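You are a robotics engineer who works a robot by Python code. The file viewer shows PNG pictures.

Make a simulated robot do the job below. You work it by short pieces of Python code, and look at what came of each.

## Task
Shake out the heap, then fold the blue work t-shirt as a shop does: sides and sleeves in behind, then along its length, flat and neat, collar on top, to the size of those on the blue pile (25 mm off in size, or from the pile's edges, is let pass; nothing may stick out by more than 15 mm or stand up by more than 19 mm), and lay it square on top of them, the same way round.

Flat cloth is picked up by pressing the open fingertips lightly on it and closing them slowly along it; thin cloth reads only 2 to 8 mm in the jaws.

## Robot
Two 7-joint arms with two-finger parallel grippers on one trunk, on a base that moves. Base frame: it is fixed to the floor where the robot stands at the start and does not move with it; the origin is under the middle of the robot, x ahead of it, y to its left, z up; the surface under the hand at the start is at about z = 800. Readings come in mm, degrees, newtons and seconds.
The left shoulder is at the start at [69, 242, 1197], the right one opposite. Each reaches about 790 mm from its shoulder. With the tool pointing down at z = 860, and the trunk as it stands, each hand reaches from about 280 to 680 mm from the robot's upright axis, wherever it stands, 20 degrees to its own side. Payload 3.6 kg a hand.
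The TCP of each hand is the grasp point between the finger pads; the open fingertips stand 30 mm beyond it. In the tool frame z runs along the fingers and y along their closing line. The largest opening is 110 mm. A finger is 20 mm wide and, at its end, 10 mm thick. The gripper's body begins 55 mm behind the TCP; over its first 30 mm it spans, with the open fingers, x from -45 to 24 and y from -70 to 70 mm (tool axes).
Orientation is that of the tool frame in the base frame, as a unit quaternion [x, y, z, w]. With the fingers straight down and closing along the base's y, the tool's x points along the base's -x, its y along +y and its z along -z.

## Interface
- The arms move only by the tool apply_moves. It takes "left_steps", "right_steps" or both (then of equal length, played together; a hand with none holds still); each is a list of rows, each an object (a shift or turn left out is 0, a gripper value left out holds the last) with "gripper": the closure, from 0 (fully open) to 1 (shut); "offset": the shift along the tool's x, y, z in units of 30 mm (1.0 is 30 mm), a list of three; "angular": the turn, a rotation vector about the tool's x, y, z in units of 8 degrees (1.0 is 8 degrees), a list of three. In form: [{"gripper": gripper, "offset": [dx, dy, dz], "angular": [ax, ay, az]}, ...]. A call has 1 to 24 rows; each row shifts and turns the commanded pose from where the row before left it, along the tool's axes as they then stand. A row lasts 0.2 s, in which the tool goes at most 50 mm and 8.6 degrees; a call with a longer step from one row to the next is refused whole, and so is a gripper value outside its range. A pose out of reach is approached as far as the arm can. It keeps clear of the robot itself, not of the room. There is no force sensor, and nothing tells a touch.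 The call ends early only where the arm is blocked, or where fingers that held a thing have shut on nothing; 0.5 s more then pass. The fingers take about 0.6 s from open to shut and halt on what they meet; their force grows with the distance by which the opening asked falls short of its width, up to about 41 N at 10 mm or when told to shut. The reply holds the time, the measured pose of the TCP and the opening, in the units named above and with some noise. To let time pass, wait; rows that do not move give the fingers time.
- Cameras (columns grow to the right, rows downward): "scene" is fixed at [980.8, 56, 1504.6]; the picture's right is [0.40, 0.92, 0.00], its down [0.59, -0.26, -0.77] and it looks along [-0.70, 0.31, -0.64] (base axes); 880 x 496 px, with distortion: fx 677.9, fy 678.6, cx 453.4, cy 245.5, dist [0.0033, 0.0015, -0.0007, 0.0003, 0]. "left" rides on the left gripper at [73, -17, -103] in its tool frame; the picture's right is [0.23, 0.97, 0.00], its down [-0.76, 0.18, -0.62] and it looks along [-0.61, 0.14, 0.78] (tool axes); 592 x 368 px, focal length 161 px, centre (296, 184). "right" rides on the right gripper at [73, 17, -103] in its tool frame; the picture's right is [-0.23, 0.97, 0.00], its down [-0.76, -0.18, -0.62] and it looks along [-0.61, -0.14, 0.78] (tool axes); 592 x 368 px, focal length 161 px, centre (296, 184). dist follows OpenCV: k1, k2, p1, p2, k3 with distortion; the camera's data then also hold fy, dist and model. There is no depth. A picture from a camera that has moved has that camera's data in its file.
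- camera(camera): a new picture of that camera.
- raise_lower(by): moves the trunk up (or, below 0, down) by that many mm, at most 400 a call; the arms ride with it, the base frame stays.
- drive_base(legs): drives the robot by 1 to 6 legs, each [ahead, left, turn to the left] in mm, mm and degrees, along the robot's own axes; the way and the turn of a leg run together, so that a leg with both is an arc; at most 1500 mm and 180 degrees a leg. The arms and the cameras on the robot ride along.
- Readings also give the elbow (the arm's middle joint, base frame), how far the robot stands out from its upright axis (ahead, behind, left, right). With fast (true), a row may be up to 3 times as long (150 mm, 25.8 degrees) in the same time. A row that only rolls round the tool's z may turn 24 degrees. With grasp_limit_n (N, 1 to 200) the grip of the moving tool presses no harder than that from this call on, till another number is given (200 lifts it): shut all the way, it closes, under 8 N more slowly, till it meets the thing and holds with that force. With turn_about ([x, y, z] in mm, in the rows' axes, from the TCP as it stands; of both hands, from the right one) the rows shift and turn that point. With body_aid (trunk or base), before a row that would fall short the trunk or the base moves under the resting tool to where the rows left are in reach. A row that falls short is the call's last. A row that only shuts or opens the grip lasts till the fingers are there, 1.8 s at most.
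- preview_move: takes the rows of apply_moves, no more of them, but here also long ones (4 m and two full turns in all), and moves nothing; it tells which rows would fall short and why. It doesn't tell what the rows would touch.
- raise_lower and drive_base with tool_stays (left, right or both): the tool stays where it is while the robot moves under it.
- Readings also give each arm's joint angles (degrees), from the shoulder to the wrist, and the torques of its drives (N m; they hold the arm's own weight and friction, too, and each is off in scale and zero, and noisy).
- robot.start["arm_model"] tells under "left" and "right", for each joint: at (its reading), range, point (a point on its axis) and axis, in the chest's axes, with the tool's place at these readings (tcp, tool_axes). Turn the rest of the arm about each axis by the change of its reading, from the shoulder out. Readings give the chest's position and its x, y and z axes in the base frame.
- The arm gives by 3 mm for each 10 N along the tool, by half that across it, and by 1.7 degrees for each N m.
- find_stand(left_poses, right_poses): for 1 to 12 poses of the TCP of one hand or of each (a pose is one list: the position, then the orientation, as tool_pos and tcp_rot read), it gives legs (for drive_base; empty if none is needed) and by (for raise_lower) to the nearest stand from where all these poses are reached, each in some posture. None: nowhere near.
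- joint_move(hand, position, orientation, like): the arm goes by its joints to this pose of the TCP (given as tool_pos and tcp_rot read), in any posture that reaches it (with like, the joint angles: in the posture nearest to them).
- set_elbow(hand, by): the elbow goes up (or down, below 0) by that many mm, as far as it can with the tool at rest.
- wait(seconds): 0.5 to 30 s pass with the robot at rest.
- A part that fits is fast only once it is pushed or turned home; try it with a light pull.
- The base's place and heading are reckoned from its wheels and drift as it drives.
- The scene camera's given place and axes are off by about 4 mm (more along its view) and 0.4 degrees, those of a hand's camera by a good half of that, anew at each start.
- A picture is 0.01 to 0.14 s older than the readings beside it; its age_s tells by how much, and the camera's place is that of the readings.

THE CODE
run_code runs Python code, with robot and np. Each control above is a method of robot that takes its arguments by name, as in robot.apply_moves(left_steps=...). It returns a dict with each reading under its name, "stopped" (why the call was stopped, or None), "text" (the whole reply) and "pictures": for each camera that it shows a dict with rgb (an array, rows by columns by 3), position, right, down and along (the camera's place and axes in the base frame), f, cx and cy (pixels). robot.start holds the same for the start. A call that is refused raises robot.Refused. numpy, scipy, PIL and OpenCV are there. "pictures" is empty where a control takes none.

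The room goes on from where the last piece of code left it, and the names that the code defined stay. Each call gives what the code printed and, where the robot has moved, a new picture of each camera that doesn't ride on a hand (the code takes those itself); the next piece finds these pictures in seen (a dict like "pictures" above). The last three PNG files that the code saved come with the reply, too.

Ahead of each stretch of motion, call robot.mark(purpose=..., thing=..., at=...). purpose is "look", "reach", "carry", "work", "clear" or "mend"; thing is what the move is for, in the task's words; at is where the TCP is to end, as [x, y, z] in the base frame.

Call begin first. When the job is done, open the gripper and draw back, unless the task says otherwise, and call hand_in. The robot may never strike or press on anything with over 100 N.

Request:
begin()

```text
The code runs in /workdir/runs/start0.
time_s: 0.0
left_tool_pos: [353.4, 391.9, 1127.9]
left_tcp_rot: [-0.001, 1.0, 0.0, -0.003]
left_finger_gap: 109.9
left_joint angles: [149.0, 82.2, -120.3, 121.6, 154.6, -131.5, 87.9]
left_joint torques: [7.42, -7.32, 7.18, -1.48, 0.06, -0.04, -0.03]
left_elbow: [123.1, 546.8, 1240.1]
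right_tool_pos: [341.2, 52.9, 1115.3]
right_tcp_rot: [-0.003, 1.0, -0.003, -0.001]
right_finger_gap: 109.9
right_joint angles: [126.2, 3.7, -96.1, 103.8, 146.2, -96.3, 125.0]
right_joint torques: [13.51, 2.84, 4.42, -3.55, -0.07, 0.08, 0.11]
right_elbow: [346.1, -233.0, 1343.1]
trunk travel left (down, up): [-313.0, 450.0]
robot x, y, heading: [0.1, 0.7, -0.3]
stands out: [420.0, 280.0, 620.0, 300.0]
chest position: [49.7, 0.3, 1199.4]
chest axes: [[0.9906, 0.0, -0.1366], [0.0, 1.0, -0.0002], [0.1366, 0.0002, 0.9906]]
at 0 s; pictures: scene
```

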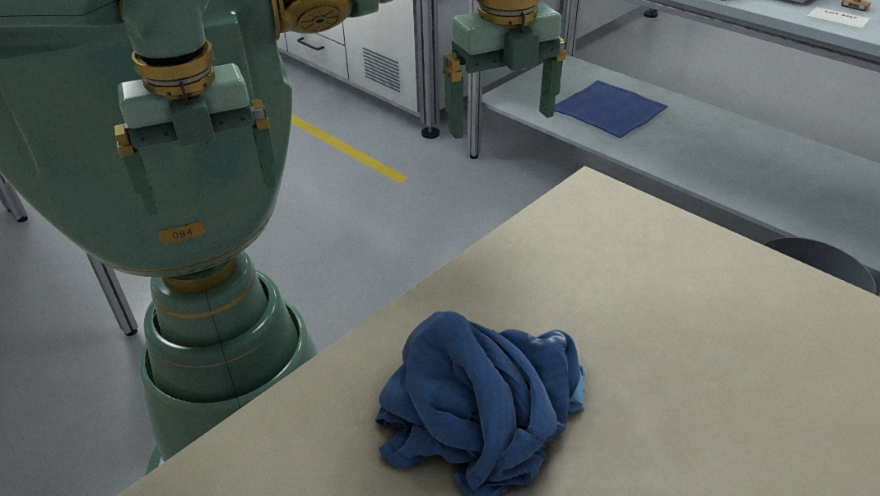

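```python
from PIL import Image
import json
print(robot.start.keys())
print(robot.start['arm_model'])
def save(p,name,scale=1):
    im=Image.fromarray(p['rgb'])
    if scale!=1: im=im.resize((int(im.width*scale),int(im.height*scale)),Image.LANCZOS)
    im.save(name)
for c in ['left','right']:
    r=robot.camera(camera=c)
    p=r['pictures'][c]
    save(p,c+'.png',2)
    print({k:v for k,v in p.items() if k!='rgb'})
print(r['text'])
print({k:v for k,v in robot.start['pictures']['scene'].items() if k!='rgb'})
```

```text
dict_keys(['stopped', 'text', 'time_s', 'left_tool_pos', 'left_tcp_rot', 'left_finger_gap', 'left_joint angles', 'left_joint torques', 'left_elbow', 'right_tool_pos', 'right_tcp_rot', 'right_finger_gap', 'right_joint angles', 'right_joint torques', 'right_elbow', 'trunk travel left (down, up)', 'robot x, y, heading', 'stands out', 'chest position', 'chest axes', 'pictures', 'arm_model'])
{'left': {'at': [149.02, 82.17, -120.28, 121.62, 154.57, -131.5, 87.87], 'range': [[-66.0, 170.0], [-23.0, 147.0], [-147.0, 147.0], [2.0, 144.0], [-164.0, 164.0], [-164.0, 164.0], [-172.0, 172.0]], 'point': [[19.4, 173.4, 0.2], [19.4, 241.4, 0.3], [26.0, 334.2, 11.2], [66.7, 547.1, 50.6], [146.9, 512.8, 92.3], [285.2, 391.5, 159.4], [292.4, 391.5, 104.9]], 'axis': [[0.0, -1.0, -0.0002], [-0.8576, -0.0001, 0.5143], [-0.07, -0.9907, -0.117], [0.4837, 0.0689, -0.8725], [-0.7062, 0.6196, -0.3426], [-0.9237, -0.0347, 0.3815], [-0.1321, -0.0007, 0.9912]], 'slides': [False, False, False, False, False, False, False], 'tcp': [310.3, 391.6, -28.9], 'tool_axes': [[-0.9912, -0.0025, -0.1321], [-0.0026, 1.0, 0.0003], [0.1321, 0.0007, -0.9912]]}, 'right': {'at': [126.19, 3.69, -96.14, 103.82, 146.16, -96.25, 125.02], 'range': [[-66.0, 170.0], [-23.0, 147.0], [-147.0, 147.0], [2.0, 144.0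], [-164.0, 164.0], [-164.0, 164.0], [-172.0, 172.0]], 'point': [[19.4, -173.9, 0.2], [19.4, -242.0, 0.2], [94.8, -248.0, 55.3], [274.0, -233.2, 182.7], [290.1, -137.9, 181.7], [274.3, 53.8, 145.0], [281.7, 53.5, 90.5]], 'axis': [[0.0, -1.0, -0.0002], [0.5908, 0.0002, -0.8068], [0.8051, -0.0645, 0.5896], [-0.5819, 0.1065, 0.8063], [-0.0809, 0.9789, -0.1877], [0.7683, 0.4971, -0.4033], [0.1353, -0.0067, -0.9908]], 'slides': [False, False, False, False, False, False, False], 'tcp': [300.0, 52.6, -43.3], 'tool_axes': [[-0.9908, -0.005, -0.1352], [-0.004, 1.0, -0.0073], [0.1353, -0.0067, -0.9908]]}}
{'position': array([ 280.7,  374.8, 1231.7]), 'right': array([-2.291e-01,  9.734e-01, -6.000e-04]), 'down': array([0.7647, 0.1804, 0.6187]), 'along': array([ 0.6024,  0.1413, -0.7857]), 'f': 161.1, 'cx': 296.0, 'cy': 184.0, 'age_s': 0.029}
{'position': array([ 269.5,   70.5, 1219.1]), 'right': array([ 0.2229,  0.9748, -0.0098]), 'down': array([ 0.7639, -0.1684,  0.6231]), 'along': array([ 0.6057, -0.1464, -0.7821]), 'f': 161.1, 'cx': 296.0, 'cy': 184.0, 'age_s': 0.037}
taken
{'position': array([ 980.8,   56. , 1504.6]), 'right': array([0.4032, 0.9151, 0.    ]), 'down': array([ 0.5881, -0.2591, -0.7662]), 'along': array([-0.7011,  0.3089, -0.6426]), 'f': 677.9, 'cx': 453.4, 'cy': 245.5, 'fy': 678.6, 'dist': array([ 0.0033,  0.0015, -0.0007,  0.0003,  0.    ]), 'model': 'radial', 'age_s': 0.1}
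at 0 s; pictures: left.png, right.png
```

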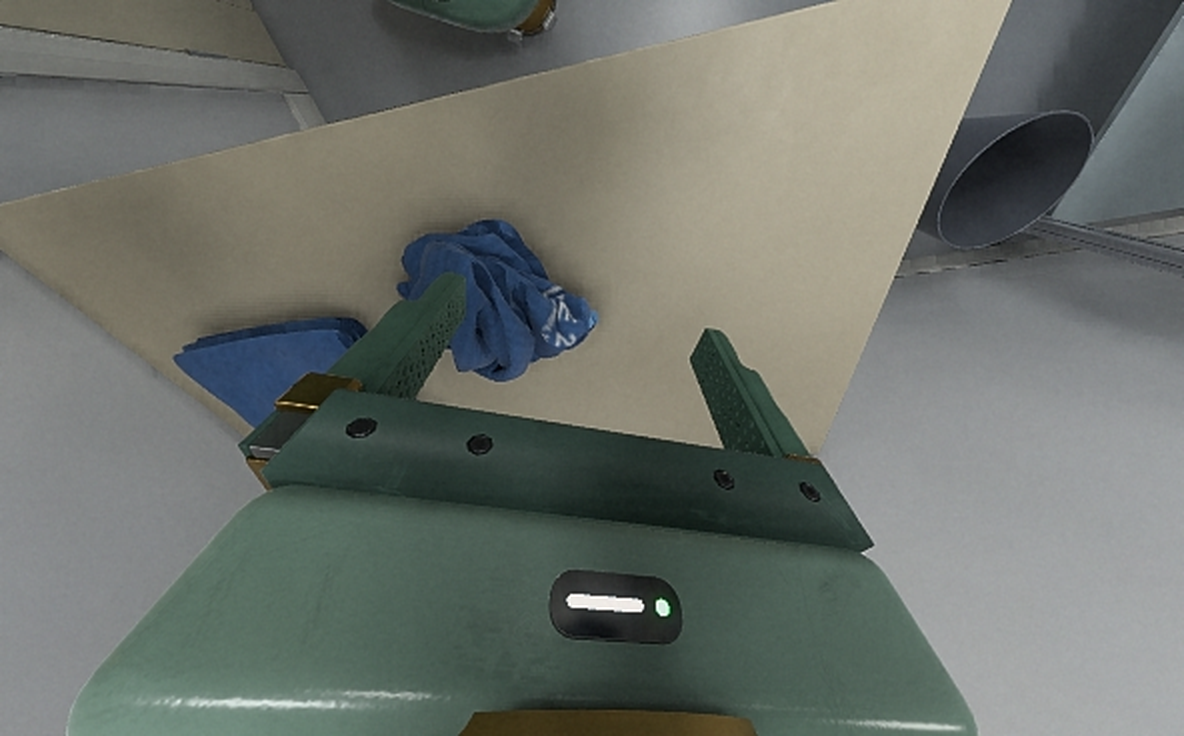

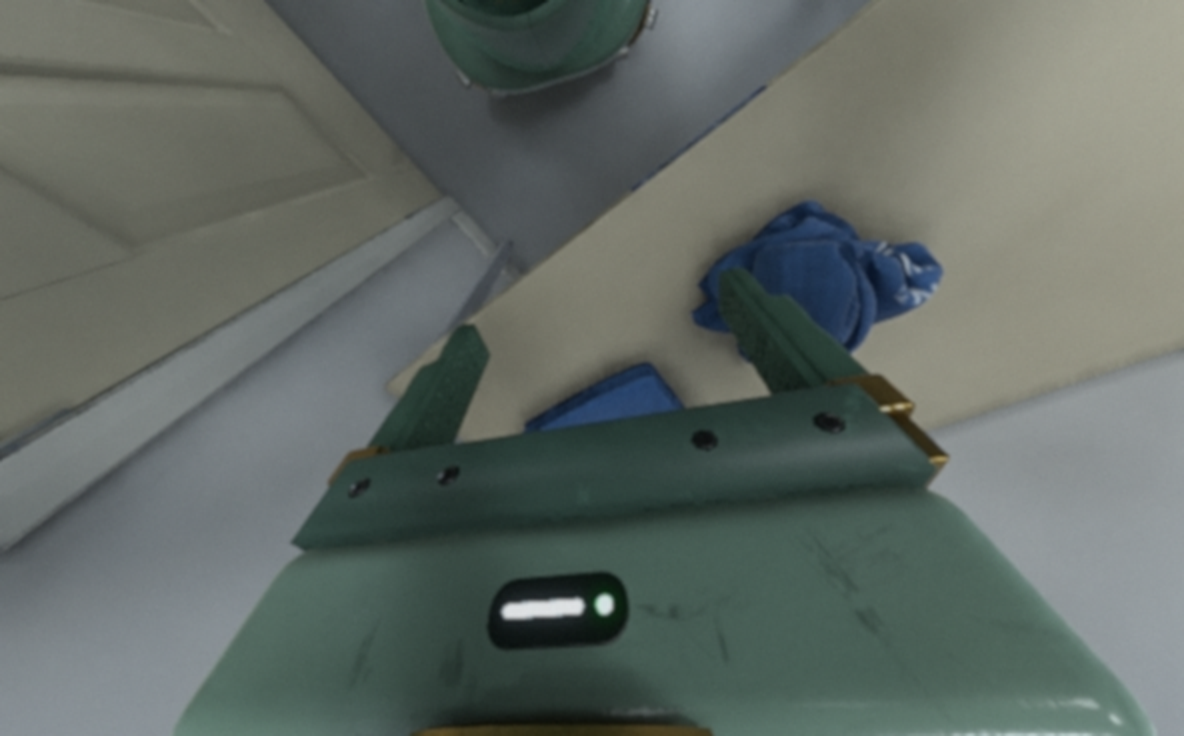

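```python
import cv2
from scipy.spatial.transform import Rotation as Rot
from PIL import ImageDraw
def proj(p,P):
    P=np.asarray(P,float); d=P-np.asarray(p['position'])
    x=d@np.asarray(p['right']); y=d@np.asarray(p['down']); z=d@np.asarray(p['along'])
    z=np.where(z<1e-3,np.nan,z)
    x=x/z;y=y/z
    if 'dist' in p:
        k1,k2,p1,p2,k3=p['dist']; r2=x*x+y*y; k=1+k1*r2+k2*r2**2+k3*r2**3
        x,y=x*k+2*p1*x*y+p2*(r2+2*x*x), y*k+p1*(r2+2*y*y)+2*p2*x*y
    return np.stack([p['f']*x+p['cx'],p.get('fy',p['f'])*y+p['cy']],-1)
def ray(p,u,v):
    x=(u-p['cx'])/p['f'];y=(v-p['cy'])/p.get('fy',p['f'])
    if 'dist' in p:
        K=np.array([[p['f'],0,p['cx']],[0,p['fy'],p['cy']],[0,0,1]])
        x,y=cv2.undistortPoints(np.array([[[u,v]]],float),K,np.array(p['dist']))[0,0]
    d=x*np.asarray(p['right'])+y*np.asarray(p['down'])+np.asarray(p['along'])
    return d/np.linalg.norm(d)
def onz(p,u,v,z=800):
    d=ray(p,u,v);o=np.asarray(p['position']);return o+d*(z-o[2])/d[2]
def tri(obs):
    A=np.zeros((3,3));b=np.zeros(3)
    for p,u,v in obs:
        d=ray(p,u,v);M=np.eye(3)-np.outer(d,d);A+=M;b+=M@np.asarray(p['position'])
    X=np.linalg.solve(A,b)
    return X,[float(np.linalg.norm(np.cross(X-np.asarray(p['position']),ray(p,u,v)))) for p,u,v in obs]
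def ortho(p,name=None,z=800,xr=(200,1100),yr=(-700,900),s=0.8,grid=100):
    # top view: up = +x, left = +y
    xs=np.arange(xr[1],xr[0],-1/s); ys=np.arange(yr[1],yr[0],-1/s)
    X,Y=np.meshgrid(xs,ys,indexing='ij')
    uv=proj(p,np.stack([X,Y,np.full_like(X,z)],-1)); uv=np.nan_to_num(uv,nan=-1e4).astype(np.float32)
    im=cv2.remap(p['rgb'],uv[...,0],uv[...,1],cv2.INTER_CUBIC)
    if name:
        I=Image.fromarray(im).convert('RGBA');L=Image.new('RGBA',I.size,(0,0,0,0));d=ImageDraw.Draw(L)
        if grid:
          for x in np.arange(np.ceil(xr[0]/grid)*grid,xr[1]+1,grid):
            r=(xr[1]-x)*s; d.line([(0,r),(I.width,r)],fill=(255,255,0,70)); d.text((2,r+1),str(int(x)),fill=(255,0,0,255))
          for y in np.arange(np.ceil(yr[0]/grid)*grid,yr[1]+1,grid):
            c=(yr[1]-y)*s; d.line([(c,0),(c,I.height)],fill=(255,255,0,70)); d.text((c+2,2),str(int(y)),fill=(255,0,0,255))
        Image.alpha_composite(I,L).convert('RGB').save(name)
    return im
def cam(c): return robot.camera(camera=c)['pictures'][c]
pL0=cam('left');pR0=cam('right');pS0=cam('scene')
ortho(pL0,'oL.png');ortho(pR0,'oR.png');ortho(pS0,'oS.png')
```

```text
at 0 s; pictures: oL.png, oR.png, oS.png
```

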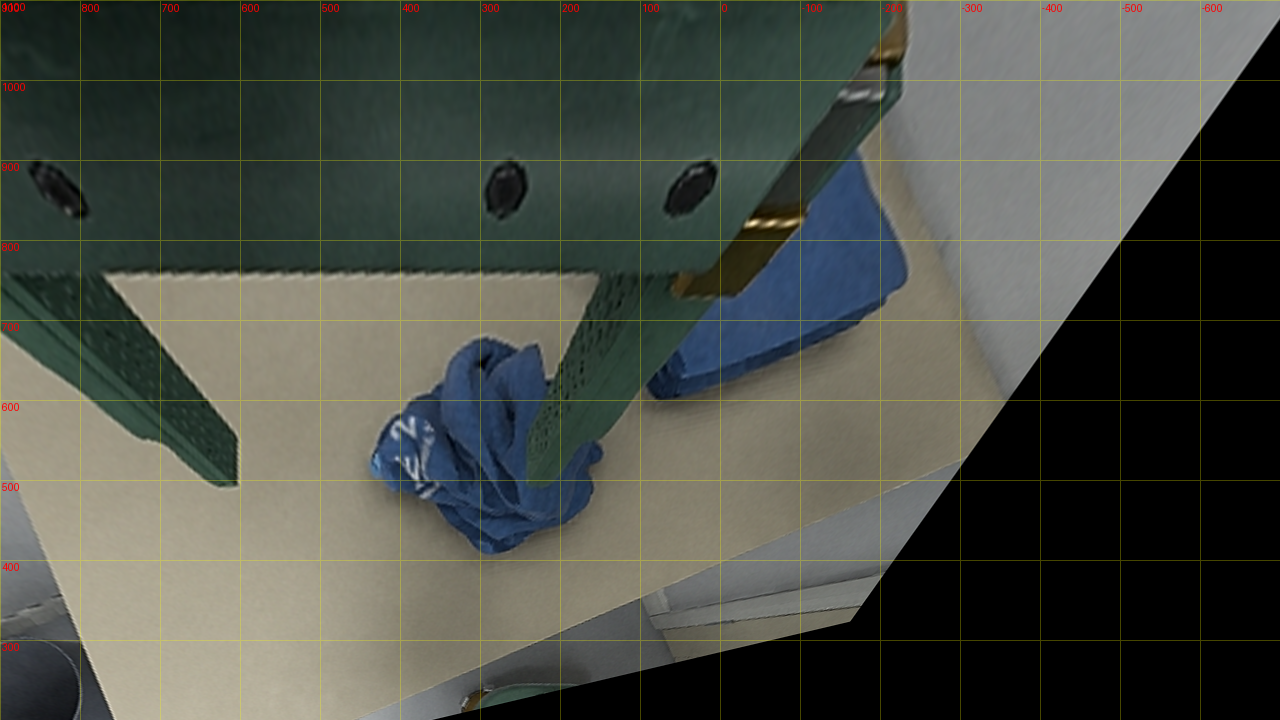

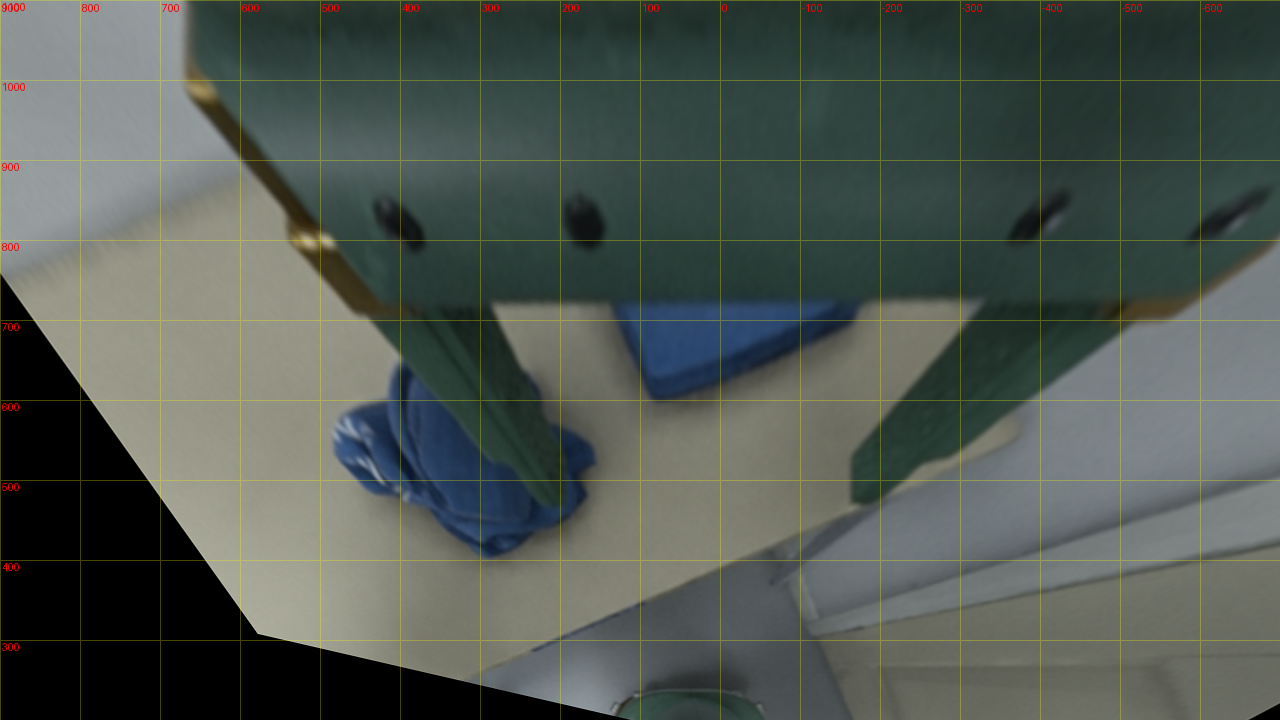

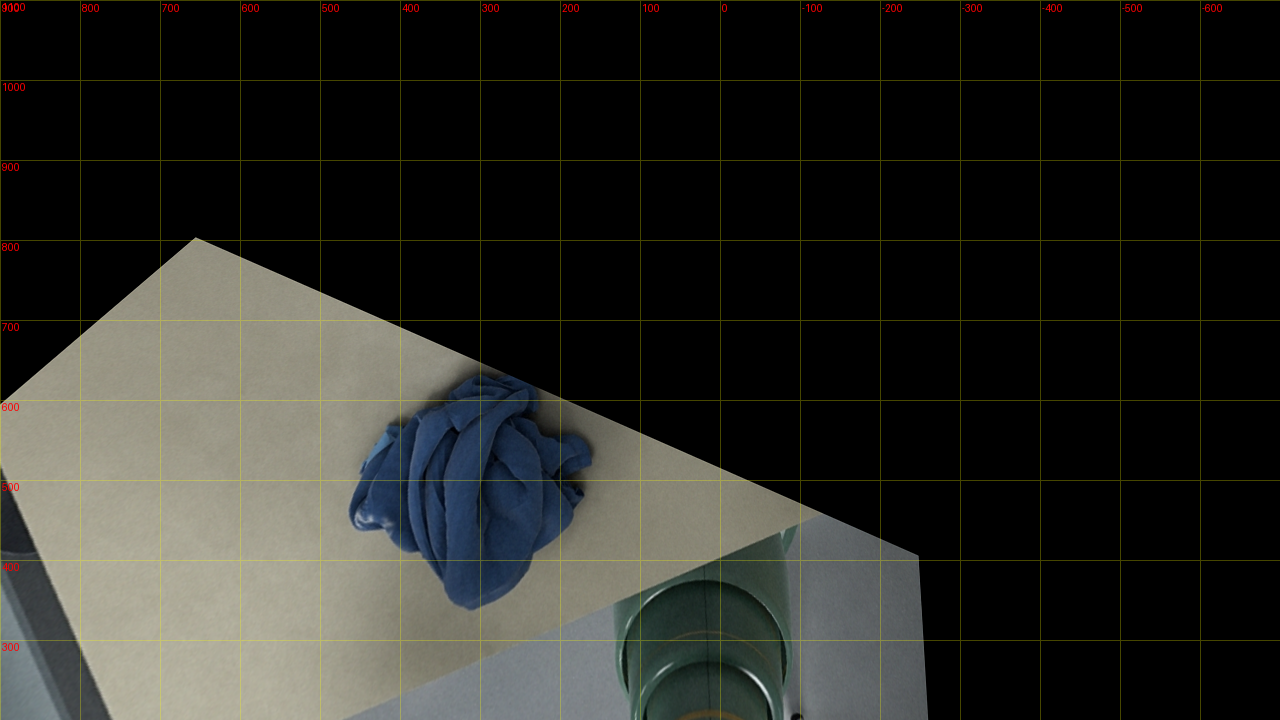

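```python
def crop(p,name,box,sc=4,gamma=1.0,ticks=20):
    a=p['rgb'] if isinstance(p,dict) else p
    a=(255*(a/255.)**gamma).astype(np.uint8)
    im=Image.fromarray(a).crop(box); im=im.resize((int(im.width*sc),int(im.height*sc)),Image.LANCZOS)
    d=ImageDraw.Draw(im)
    if ticks:
        for u in range((box[0]//ticks+1)*ticks,box[2],ticks):
            d.line([((u-box[0]+.5)*sc,0),((u-box[0]+.5)*sc,8)],fill=(255,0,0)); d.text(((u-box[0])*sc-6,10),str(u),fill=(255,0,0))
        for v in range((box[1]//ticks+1)*ticks,box[3],ticks):
            d.line([(0,(v-box[1]+.5)*sc),(8,(v-box[1]+.5)*sc)],fill=(255,0,0)); d.text((10,(v-box[1])*sc-4),str(v),fill=(255,0,0))
    im.save(name)
def avg(c,n=4):
    ps=[cam(c) for i in range(n)]
    p=dict(ps[-1]); p['rgb']=np.mean([q['rgb'].astype(float) for q in ps],0).round().astype(np.uint8)
    for k in ['position','right','down','along']: p[k]=np.mean([q[k] for q in ps],0)
    return p
pS0=avg('scene');pL0=avg('left');pR0=avg('right')
crop(pS0,'a.png',(360,296,600,496),5,0.6)
crop(pL0,'b.png',(70,90,320,230),5,0.7)
crop(pR0,'c.png',(240,80,490,230),5,0.7)
print(onz(pS0,585,167),onz(pS0,120,495),onz(pS0,879,296), onz(pS0,315,355))
```

```text
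[102.20456332 712.74280237 800.        ] [ 460.10290111 -124.0820099   800.        ] [573.36086767 924.95383179 800.        ] [347.7250394  129.74993953 800.        ]
at 0 s; pictures: a.png, b.png, c.png
```

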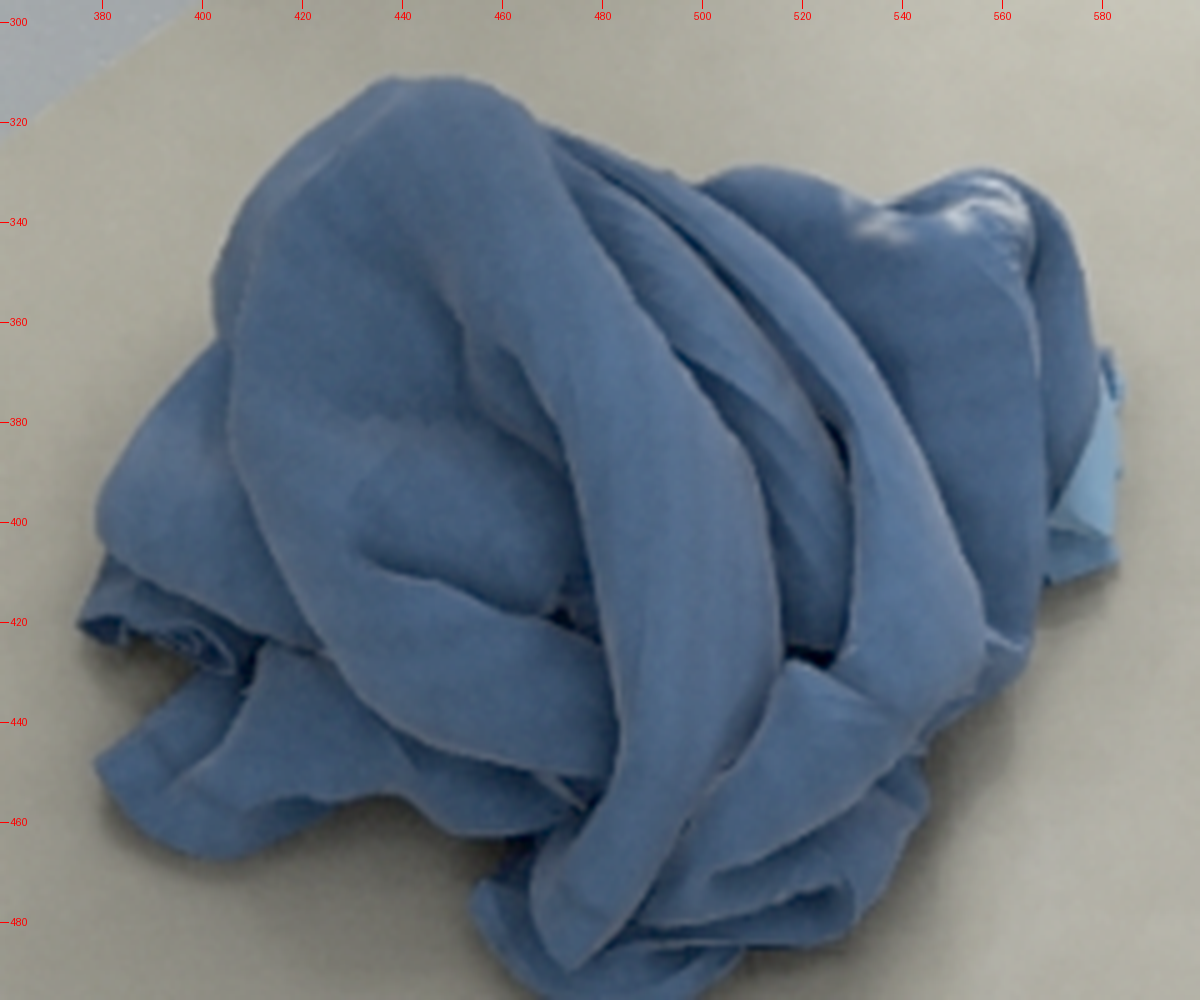

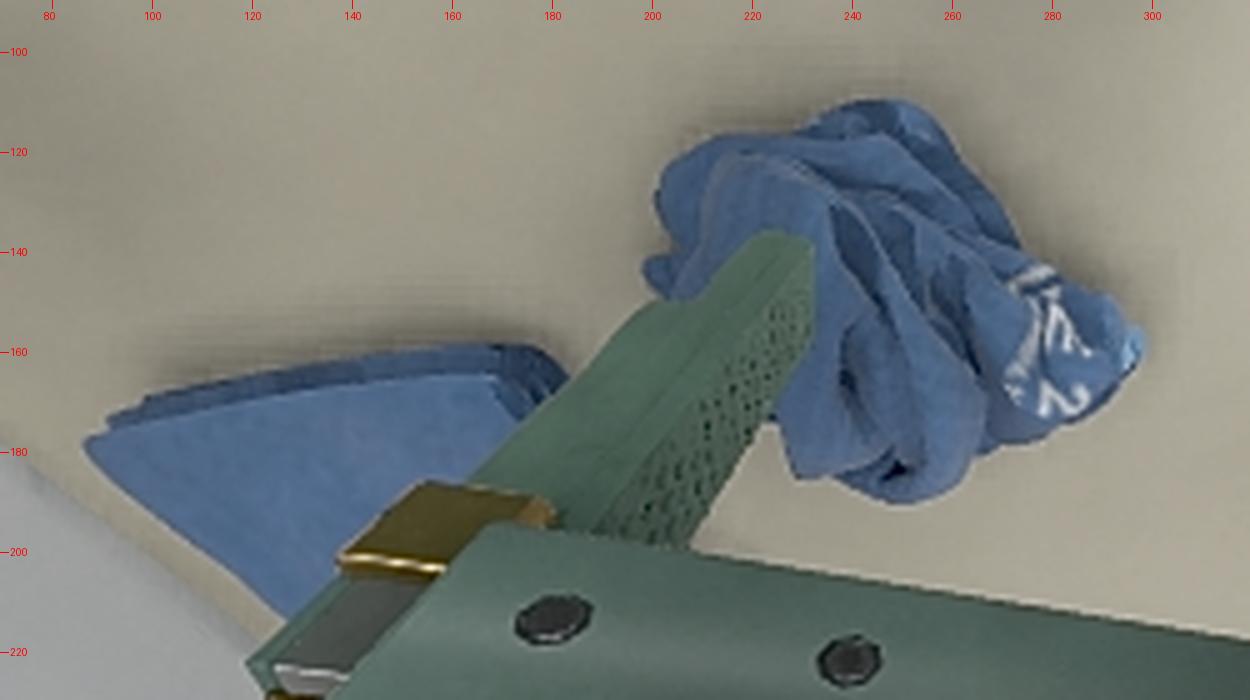

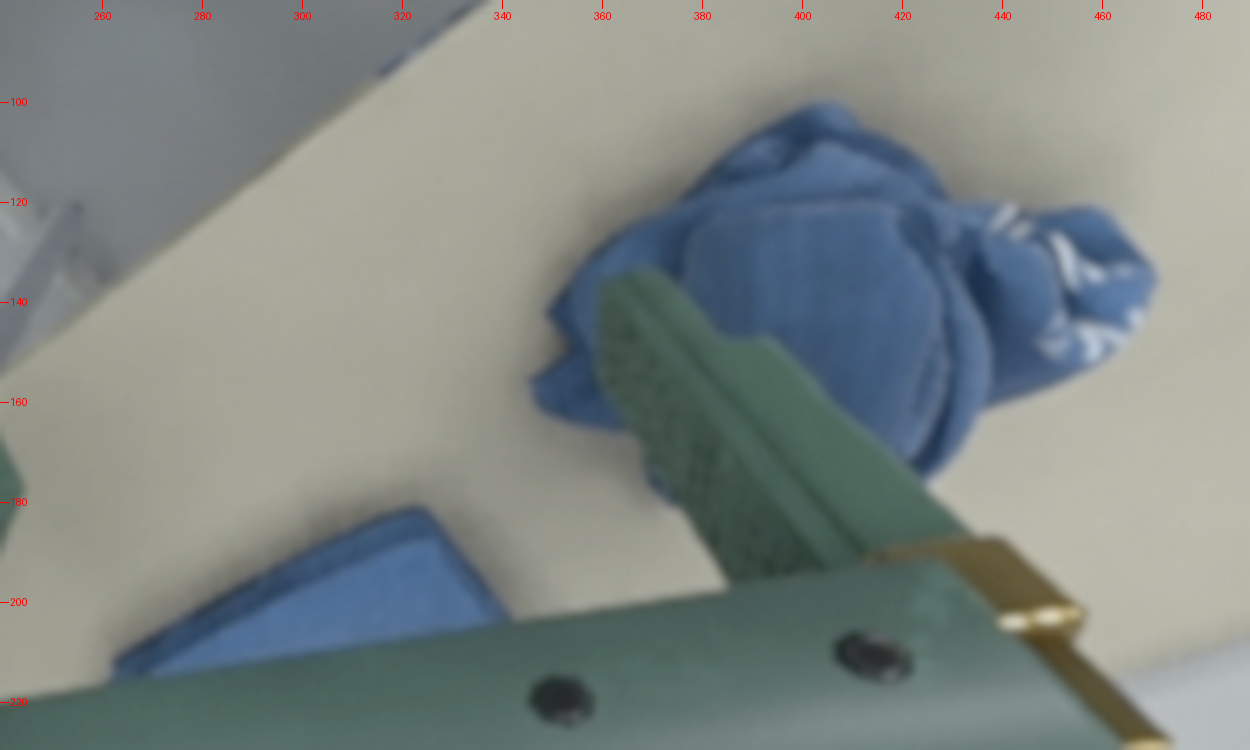

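```python
TH=np.radians(23.15)
RT=Rot.from_euler('z',TH).as_matrix()   # table axes (u ahead, v left) in base frame
def T2B(p): return np.asarray(p,float)@RT.T
def B2T(p): return np.asarray(p,float)@RT
for nm,(u,v,z) in dict(leg1=(475,157,0),leg2=(430,133,0),leg3=(650,14,0),legR=(131,332,0),tcorner=(585,167,800),binrim=(765,243,400),shelf=(485,98,200),shelf2=(760,245,200)).items():
    print(nm,B2T(onz(pS0,u,v,z)).round())
print('door',B2T(onz(pR0,225,100,0)),B2T(onz(pR0,135,0,0)))
def orthoT(p,name=None,z=800,ur=(300,1150),vr=(-650,700),s=0.9,grid=100,gamma=0.75):
    us=np.arange(ur[1],ur[0],-1/s); vs=np.arange(vr[1],vr[0],-1/s)
    U,V=np.meshgrid(us,vs,indexing='ij')
    uv=proj(p,T2B(np.stack([U,V,np.full_like(U,z)],-1))); uv=np.nan_to_num(uv,nan=-1e4).astype(np.float32)
    im=cv2.remap(p['rgb'],uv[...,0],uv[...,1],cv2.INTER_CUBIC)
    if name:
        I=Image.fromarray((255*(im/255.)**gamma).astype(np.uint8)).convert('RGBA');L=Image.new('RGBA',I.size,(0,0,0,0));d=ImageDraw.Draw(L)
        if grid:
          for x in np.arange(np.ceil(ur[0]/grid)*grid,ur[1]+1,grid):
            r=(ur[1]-x)*s; d.line([(0,r),(I.width,r)],fill=(255,255,0,60)); d.text((2,r+1),str(int(x)),fill=(255,0,0,255))
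          for y in np.arange(np.ceil(vr[0]/grid)*grid,vr[1]+1,grid):
            c=(vr[1]-y)*s; d.line([(c,0),(c,I.height)],fill=(255,255,0,60)); d.text((c+2,2),str(int(y)),fill=(255,0,0,255))
        Image.alpha_composite(I,L).convert('RGB').save(name)
    return im
R0=np.diag([-1.,1,-1])
def ori(yaw=0,tilt=0,side=0,roll=0):
    """table frame. roll: about the fingers (as yaw when down); tilt: fingers lean ahead; side: fingers lean left; yaw: about the vertical last"""
    return (Rot.from_euler('z',yaw,degrees=True)*Rot.from_euler('y',-tilt,degrees=True)*Rot.from_euler('x',side,degrees=True)*Rot.from_euler('z',roll,degrees=True)).as_matrix()@R0
ST=dict(robot.start)
def upd(r):
    for k,v in r.items():
        if k not in('pictures','text'): ST[k]=v
    return r
def cur(h):
    return B2T(ST[h+'_tool_pos']), RT.T@Rot.from_quat(ST[h+'_tcp_rot']).as_matrix()
def show():
    for h in('left','right'):
        p,R=cur(h); print(h,p.round(1),'z',R[:,2].round(2),'y',R[:,1].round(2),'gap',ST[h+'_finger_gap'],'q',np.round(ST[h+'_joint angles']),'elb',B2T(ST[h+'_elbow']).round())
    b=ST['robot x, y, heading']; print('base',B2T([b[0],b[1],0]).round(1)[:2],round(b[2]-np.degrees(TH),1),'chest',B2T(ST['chest position']).round(),'trunk',ST['trunk travel left (down, up)'],'t',ST['time_s'],'stopped',ST['stopped'])
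def slerp(Ra,Rb,t): return Ra@Rot.from_rotvec(Rot.from_matrix(Ra.T@Rb).as_rotvec()*t).as_matrix()
def rows_from(p0,R0_,poses):
    rows=[];p,R=p0,R0_
    for q in poses:
        row={'offset':(R.T@(q[0]-p)/30).tolist(),'angular':(np.degrees(Rot.from_matrix(R.T@q[1]).as_rotvec())/8).tolist()}
        if len(q)>2 and q[2] is not None: row['gripper']=float(np.clip(q[2],0,1))
        rows.append(row);p,R=q[0],q[1]
    return rows
def Bpose(p,R): return T2B(p).tolist()+Rot.from_matrix(RT@R).as_quat().tolist()
show()
orthoT(pL0,'oL.png');orthoT(pS0,'oS.png')
```

```text
leg1 [-621. 1447.    0.]
leg2 [-889. 1457.    0.]
leg3 [-894. 3282.    0.]
legR [-732.   22.    0.]
tcorner [374. 615. 800.]
binrim [ 597. 1176.  400.]
shelf [-678. 1566.  200.]
shelf2 [ 531. 1430.  200.]
door [ 174.27903088 -584.86467558    0.        ] [-394.06567802 -584.18733026    0.        ]
left [ 479.   221.4 1127.9] z [-0.01  0.   -1.  ] y [0.39 0.92 0.  ] gap 109.9 q [ 149.   82. -120.  122.  155. -132.   88.] elb [ 328.  454. 1240.]
right [ 334.5  -85.5 1115.3] z [-0. -0. -1.] y [ 0.39  0.92 -0.01] gap 109.9 q [126.   4. -96. 104. 146. -96. 125.] elb [ 227. -350. 1343.]
base [0.4 0.6] -23.4 chest [  46.  -19. 1199.] trunk [-313.0, 450.0] t 0.0 stopped None
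at 0 s; pictures: oL.png, oS.png
```

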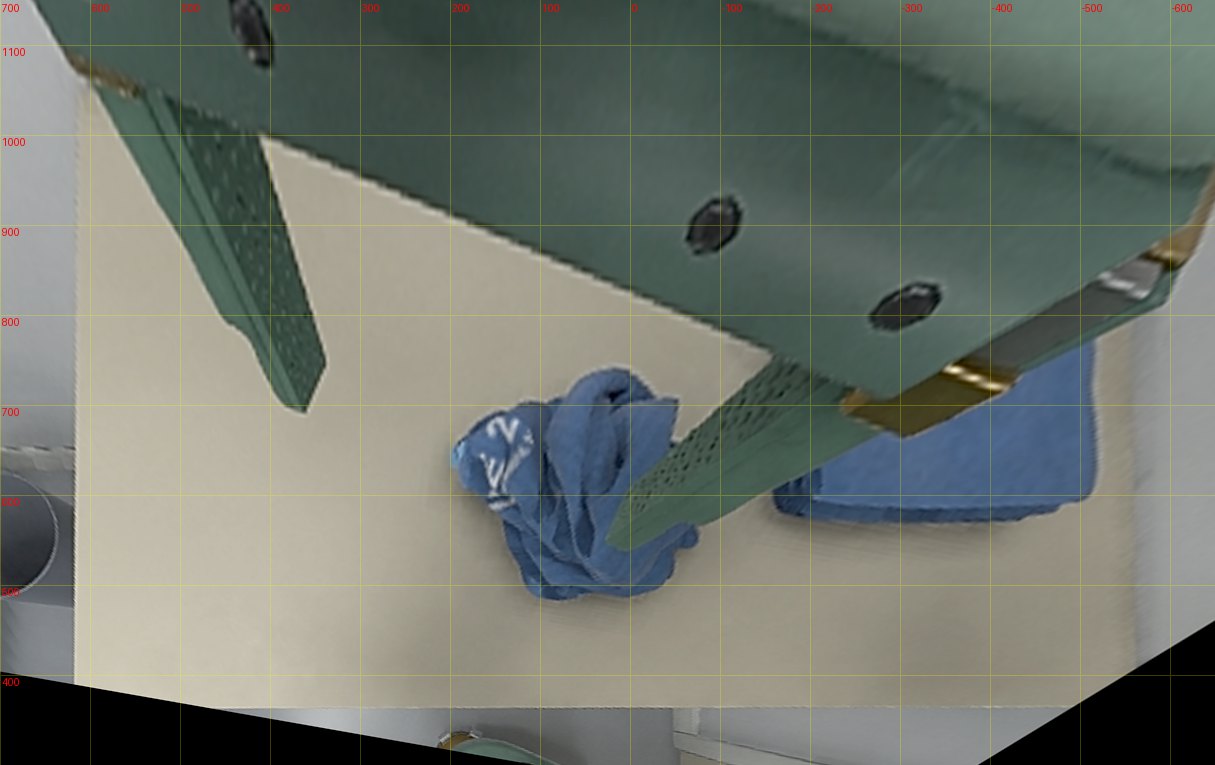

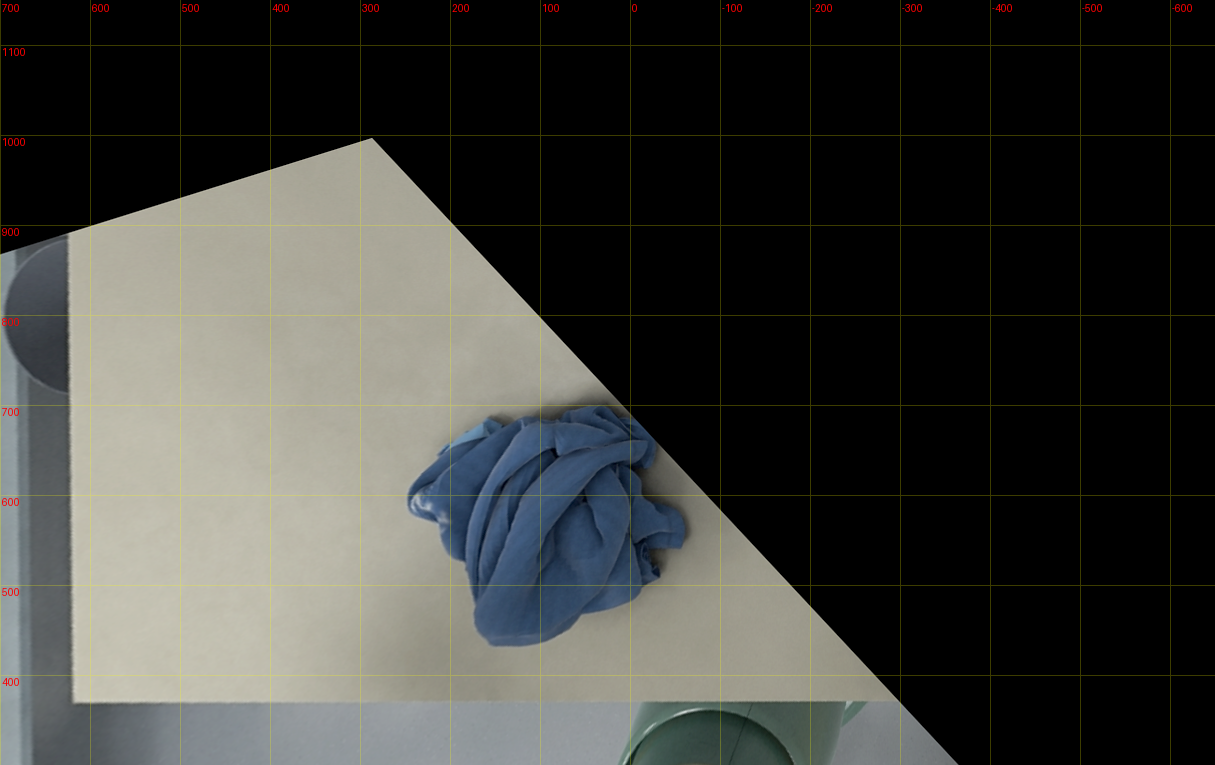

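```python
def base_now():
    b=ST['robot x, y, heading']; return B2T([b[0],b[1],0])[:2], b[2]-np.degrees(TH)
def leg_to(u,v,hd):
    p,h=base_now(); th=np.radians(hd-h)
    d=np.array([u,v])-p; a=np.radians(h)+th/2
    d=np.array([[np.cos(a),np.sin(a)],[-np.sin(a),np.cos(a)]])@d
    if abs(th)>1e-6: d/= np.sin(th/2)/(th/2)
    return [float(d[0]),float(d[1]),float(hd-h)]
robot.mark(purpose='reach',thing='the heap (blue work t-shirt)',at=T2B([463,512,1128]).tolist())
r=upd(robot.drive_base(legs=[leg_to(110,130,0)]))
print(r['text']); show()
pL=avg('left');pR=avg('right')
save(pL,'left.png',2);save(pR,'right.png',2)
```

```text
time_s: 2.0
left_tool_pos: [219.6, 662.8, 1127.6]
left_tcp_rot: [-0.203, 0.979, -0.001, -0.002]
left_finger_gap: 109.9
left_joint angles: [149.0, 82.1, -120.3, 121.6, 154.6, -131.5, 87.9]
left_joint torques: [7.34, -7.51, 7.23, -1.58, 0.11, -0.05, -0.05]
left_elbow: [-54.1, 712.9, 1239.9]
right_tool_pos: [342.1, 346.2, 1115.3]
right_tcp_rot: [-0.204, 0.979, -0.004, 0.0]
right_finger_gap: 109.9
right_joint angles: [126.2, 3.7, -96.1, 103.8, 146.2, -96.3, 125.0]
right_joint torques: [13.74, 2.8, 4.51, -3.82, -0.01, 0.03, 0.08]
right_elbow: [460.0, 85.0, 1343.1]
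trunk travel left (down, up): [-313.0, 450.0]
robot x, y, heading: [50.1, 165.2, 23.2]
stands out: [420.0, 300.0, 620.0, 300.0]
chest position: [95.0, 182.8, 1199.5]
chest axes: [[0.9103, 0.3908, -0.1367], [-0.3946, 0.9189, -0.001], [0.1252, 0.0548, 0.9906]]
left [ 462.5  523.1 1127.6] z [-0. -0. -1.] y [-0.  1. -0.] gap 109.9 q [ 149.   82. -120.  122.  155. -132.   88.] elb [ 231.  677. 1240.]
right [ 450.7  183.8 1115.3] z [-0.   -0.01 -1.  ] y [-0.01  1.   -0.01] gap 109.9 q [126.   4. -96. 104. 146. -96. 125.] elb [ 456. -103. 1343.]
base [111.  132.2] 0.1 chest [ 159.  131. 1200.] trunk [-313.0, 450.0] t 2.0 stopped None
at 2 s; pictures: scene, left.png, right.png
```

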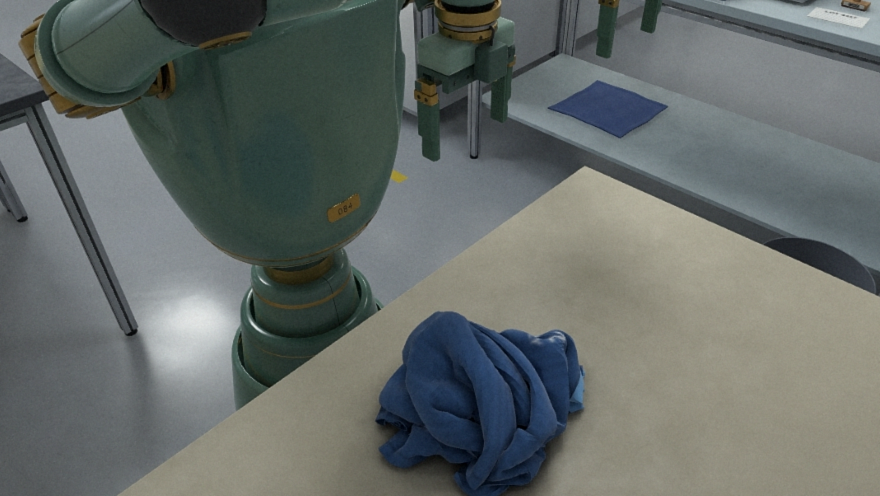

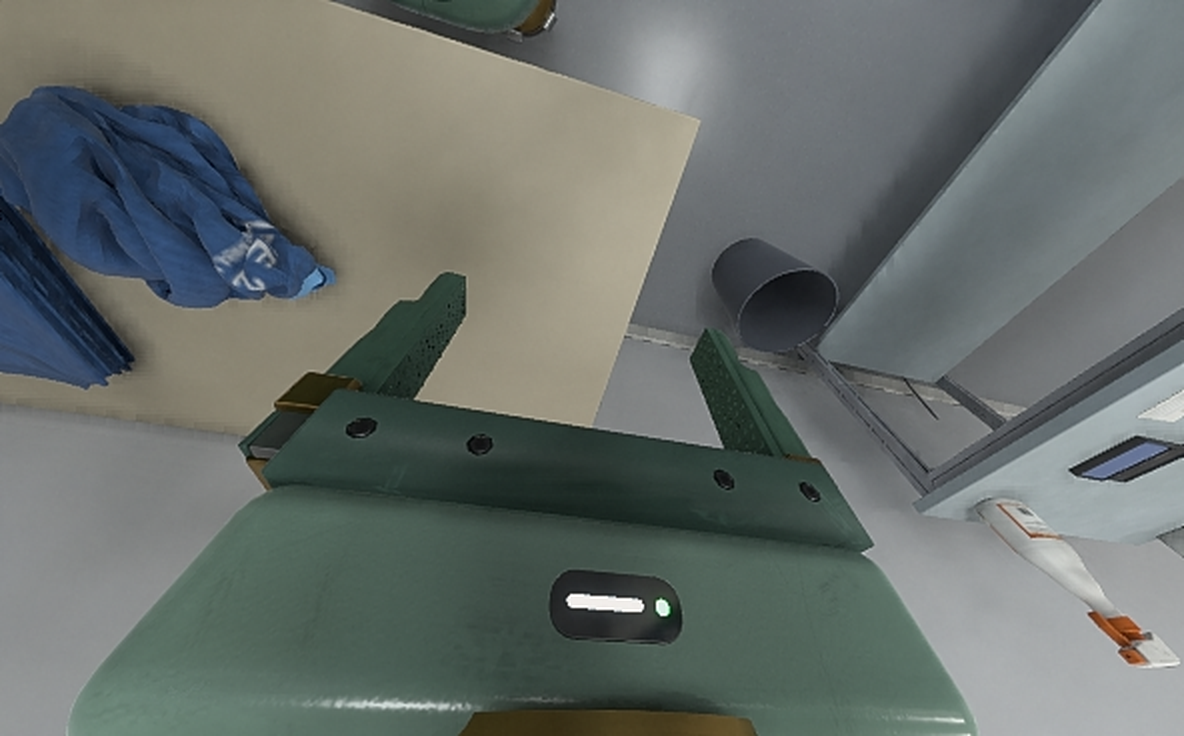

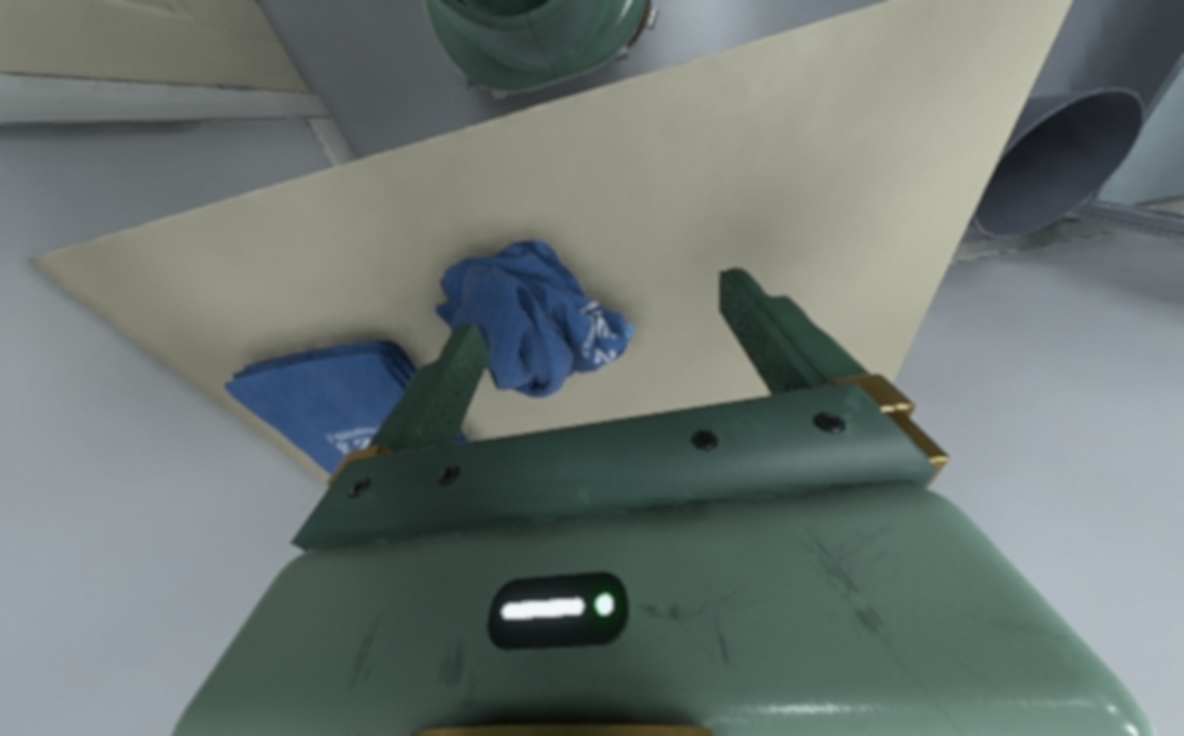

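```python
from scipy.interpolate import PchipInterpolator, CubicSpline
def ease(n,a=0.25):
    # trapezoid speed profile, n samples in (0,1]
    t=(np.arange(1,n+1))/n
    if a<=0: return t
    vm=1/(1-a)
    return np.where(t<a,vm*t*t/(2*a),np.where(t>1-a,1-vm*(1-t)**2/(2*a),vm*(t-a/2)))
def curve(start,wps):
    """dense path through waypoints (p,R[,g]); returns function of s in [0,1] and its length in rows at full speed"""
    P=[np.asarray(start[0],float)]+[np.asarray(w[0],float) for w in wps]; Rs=[start[1]]+[w[1] for w in wps]
    d=[max(np.linalg.norm(P[i+1]-P[i])/50,np.degrees(Rot.from_matrix(Rs[i].T@Rs[i+1]).magnitude())/8.6,1e-3) for i in range(len(wps))]
    k=np.r_[0,np.cumsum(d)];L=k[-1];k=k/L
    f=PchipInterpolator(k,np.array(P),axis=0)
    G=[start[2]]
    for w in wps: G.append(w[2] if len(w)>2 and w[2] is not None else G[-1])
    def F(s):
        i=min(np.searchsorted(k,s,side='right')-1,len(wps)-1); t=(s-k[i])/(k[i+1]-k[i])
        return f(s),slerp(Rs[i],Rs[i+1],t),G[i]+(G[i+1]-G[i])*t
    return F,L
GRIP={'left':0.0,'right':0.0}
CMD={'left':None,'right':None}
def start_of(h):
    p,R=cur(h)
    if CMD[h] is not None: return CMD[h][0],CMD[h][1],GRIP[h]
    return p,R,GRIP[h]
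def plan(left=None,right=None,speed=0.8,a=0.2,nmin=1):
    W={h:w for h,w in(('left',left),('right',right)) if w}
    C={h:curve(start_of(h),w) for h,w in W.items()}
    n=max(nmin,int(np.ceil(max(c[1] for c in C.values())/speed)))
    while True:
        out={h:[c[0](s) for s in ease(n,a if n>3 else 0)] for h,c in C.items()}
        ok=True
        for h in out:
            s=start_of(h)
            for r in rows_from(s[0],s[1],out[h]):
                if np.linalg.norm(r['offset'])*30>49.5 or np.linalg.norm(r['angular'])*8>8.5: ok=False
        if ok: return out
        n+=1
def prev(out):
    kw={}
    for h in out:
        s=start_of(h); ps=out[h]
        if len(ps)>24: ps=[ps[int(round(i))] for i in np.linspace(0,len(ps)-1,24)]
        kw[h+'_steps']=rows_from(s[0],s[1],ps)
    r=robot.preview_move(**kw); return r['text']
def play(out,**kw):
    n=len(next(iter(out.values())))
    nch=int(np.ceil(n/24)); b=np.linspace(0,n,nch+1).round().astype(int)
    for i in range(nch):
        a={}
        for h in out:
            s=start_of(h); a[h+'_steps']=rows_from(s[0],s[1],out[h][b[i]:b[i+1]])
        r=upd(robot.apply_moves(**a,**kw))
        for h in out:
            g=[q[2] for q in out[h][b[i]:b[i+1]] if len(q)>2 and q[2] is not None]
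            if g: GRIP[h]=float(g[-1])
        if r['stopped']:
            print('STOPPED',r['stopped']); print(r['text']); return r
    for h in out:
        p,R=cur(h); e=p-out[h][-1][0]
        if np.linalg.norm(e)>2.5: print(h,'off by',e.round(1))
    return r
def mark(purpose,thing,p): robot.mark(purpose=purpose,thing=thing,at=[float(x) for x in T2B(p)])
o=plan(left=[([660,270,1010],ori(0,12))],right=[([600,-230,1180],ori(-8,28))])
print(len(o['left'])); print(prev(o))
```

```text
12
every row is in reach
at 2 s; pictures: scene
```

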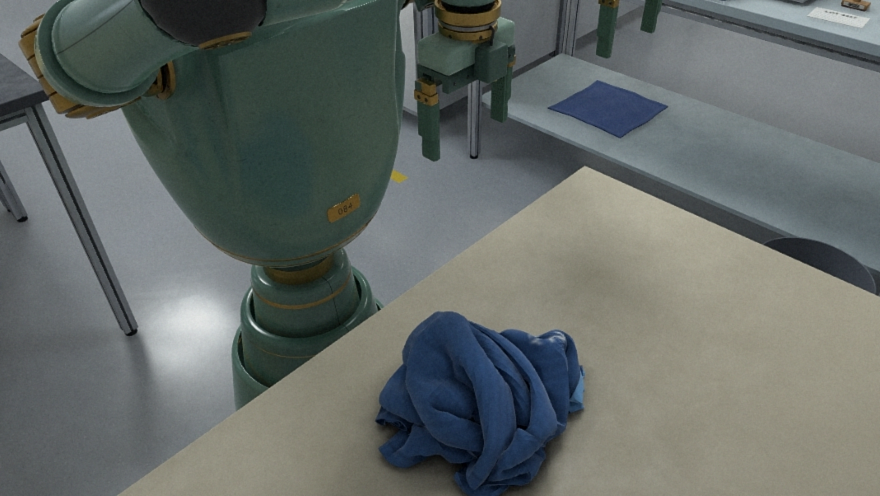

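```python
o=plan(left=[([690,250,1000],ori(0,5))],right=[([600,-230,1180],ori(-8,28))])
mark('reach','the collar of the t-shirt in the heap',[690,250,1000])
play(o); show()
pL1=avg('left');pR1=avg('right')
save(pL1,'left.png',2);save(pR1,'right.png',2)
orthoT(pR1,'oR.png',z=850,ur=(500,1100),vr=(-620,0),s=1.6,grid=50)
```

```text
left [689.1 249.  999.8] z [ 0.08 -0.   -1.  ] y [ 0.  1. -0.] gap 109.9 q [ 109.   20. -110.   76.  126.  -88.   79.] elb [ 476.  455. 1246.]
right [ 600.1 -230.9 1180.3] z [ 0.46 -0.07 -0.89] y [ 0.14  0.99 -0.  ] gap 109.9 q [ 127.   70.  -95.  113.  120. -108.   85.] elb [ 299. -394. 1261.]
base [111.  132.1] 0.1 chest [ 159.  129. 1200.] trunk [-313.0, 450.0] t 5.3 stopped None
at 5 s; pictures: scene, left.png, right.png, oR.png
```

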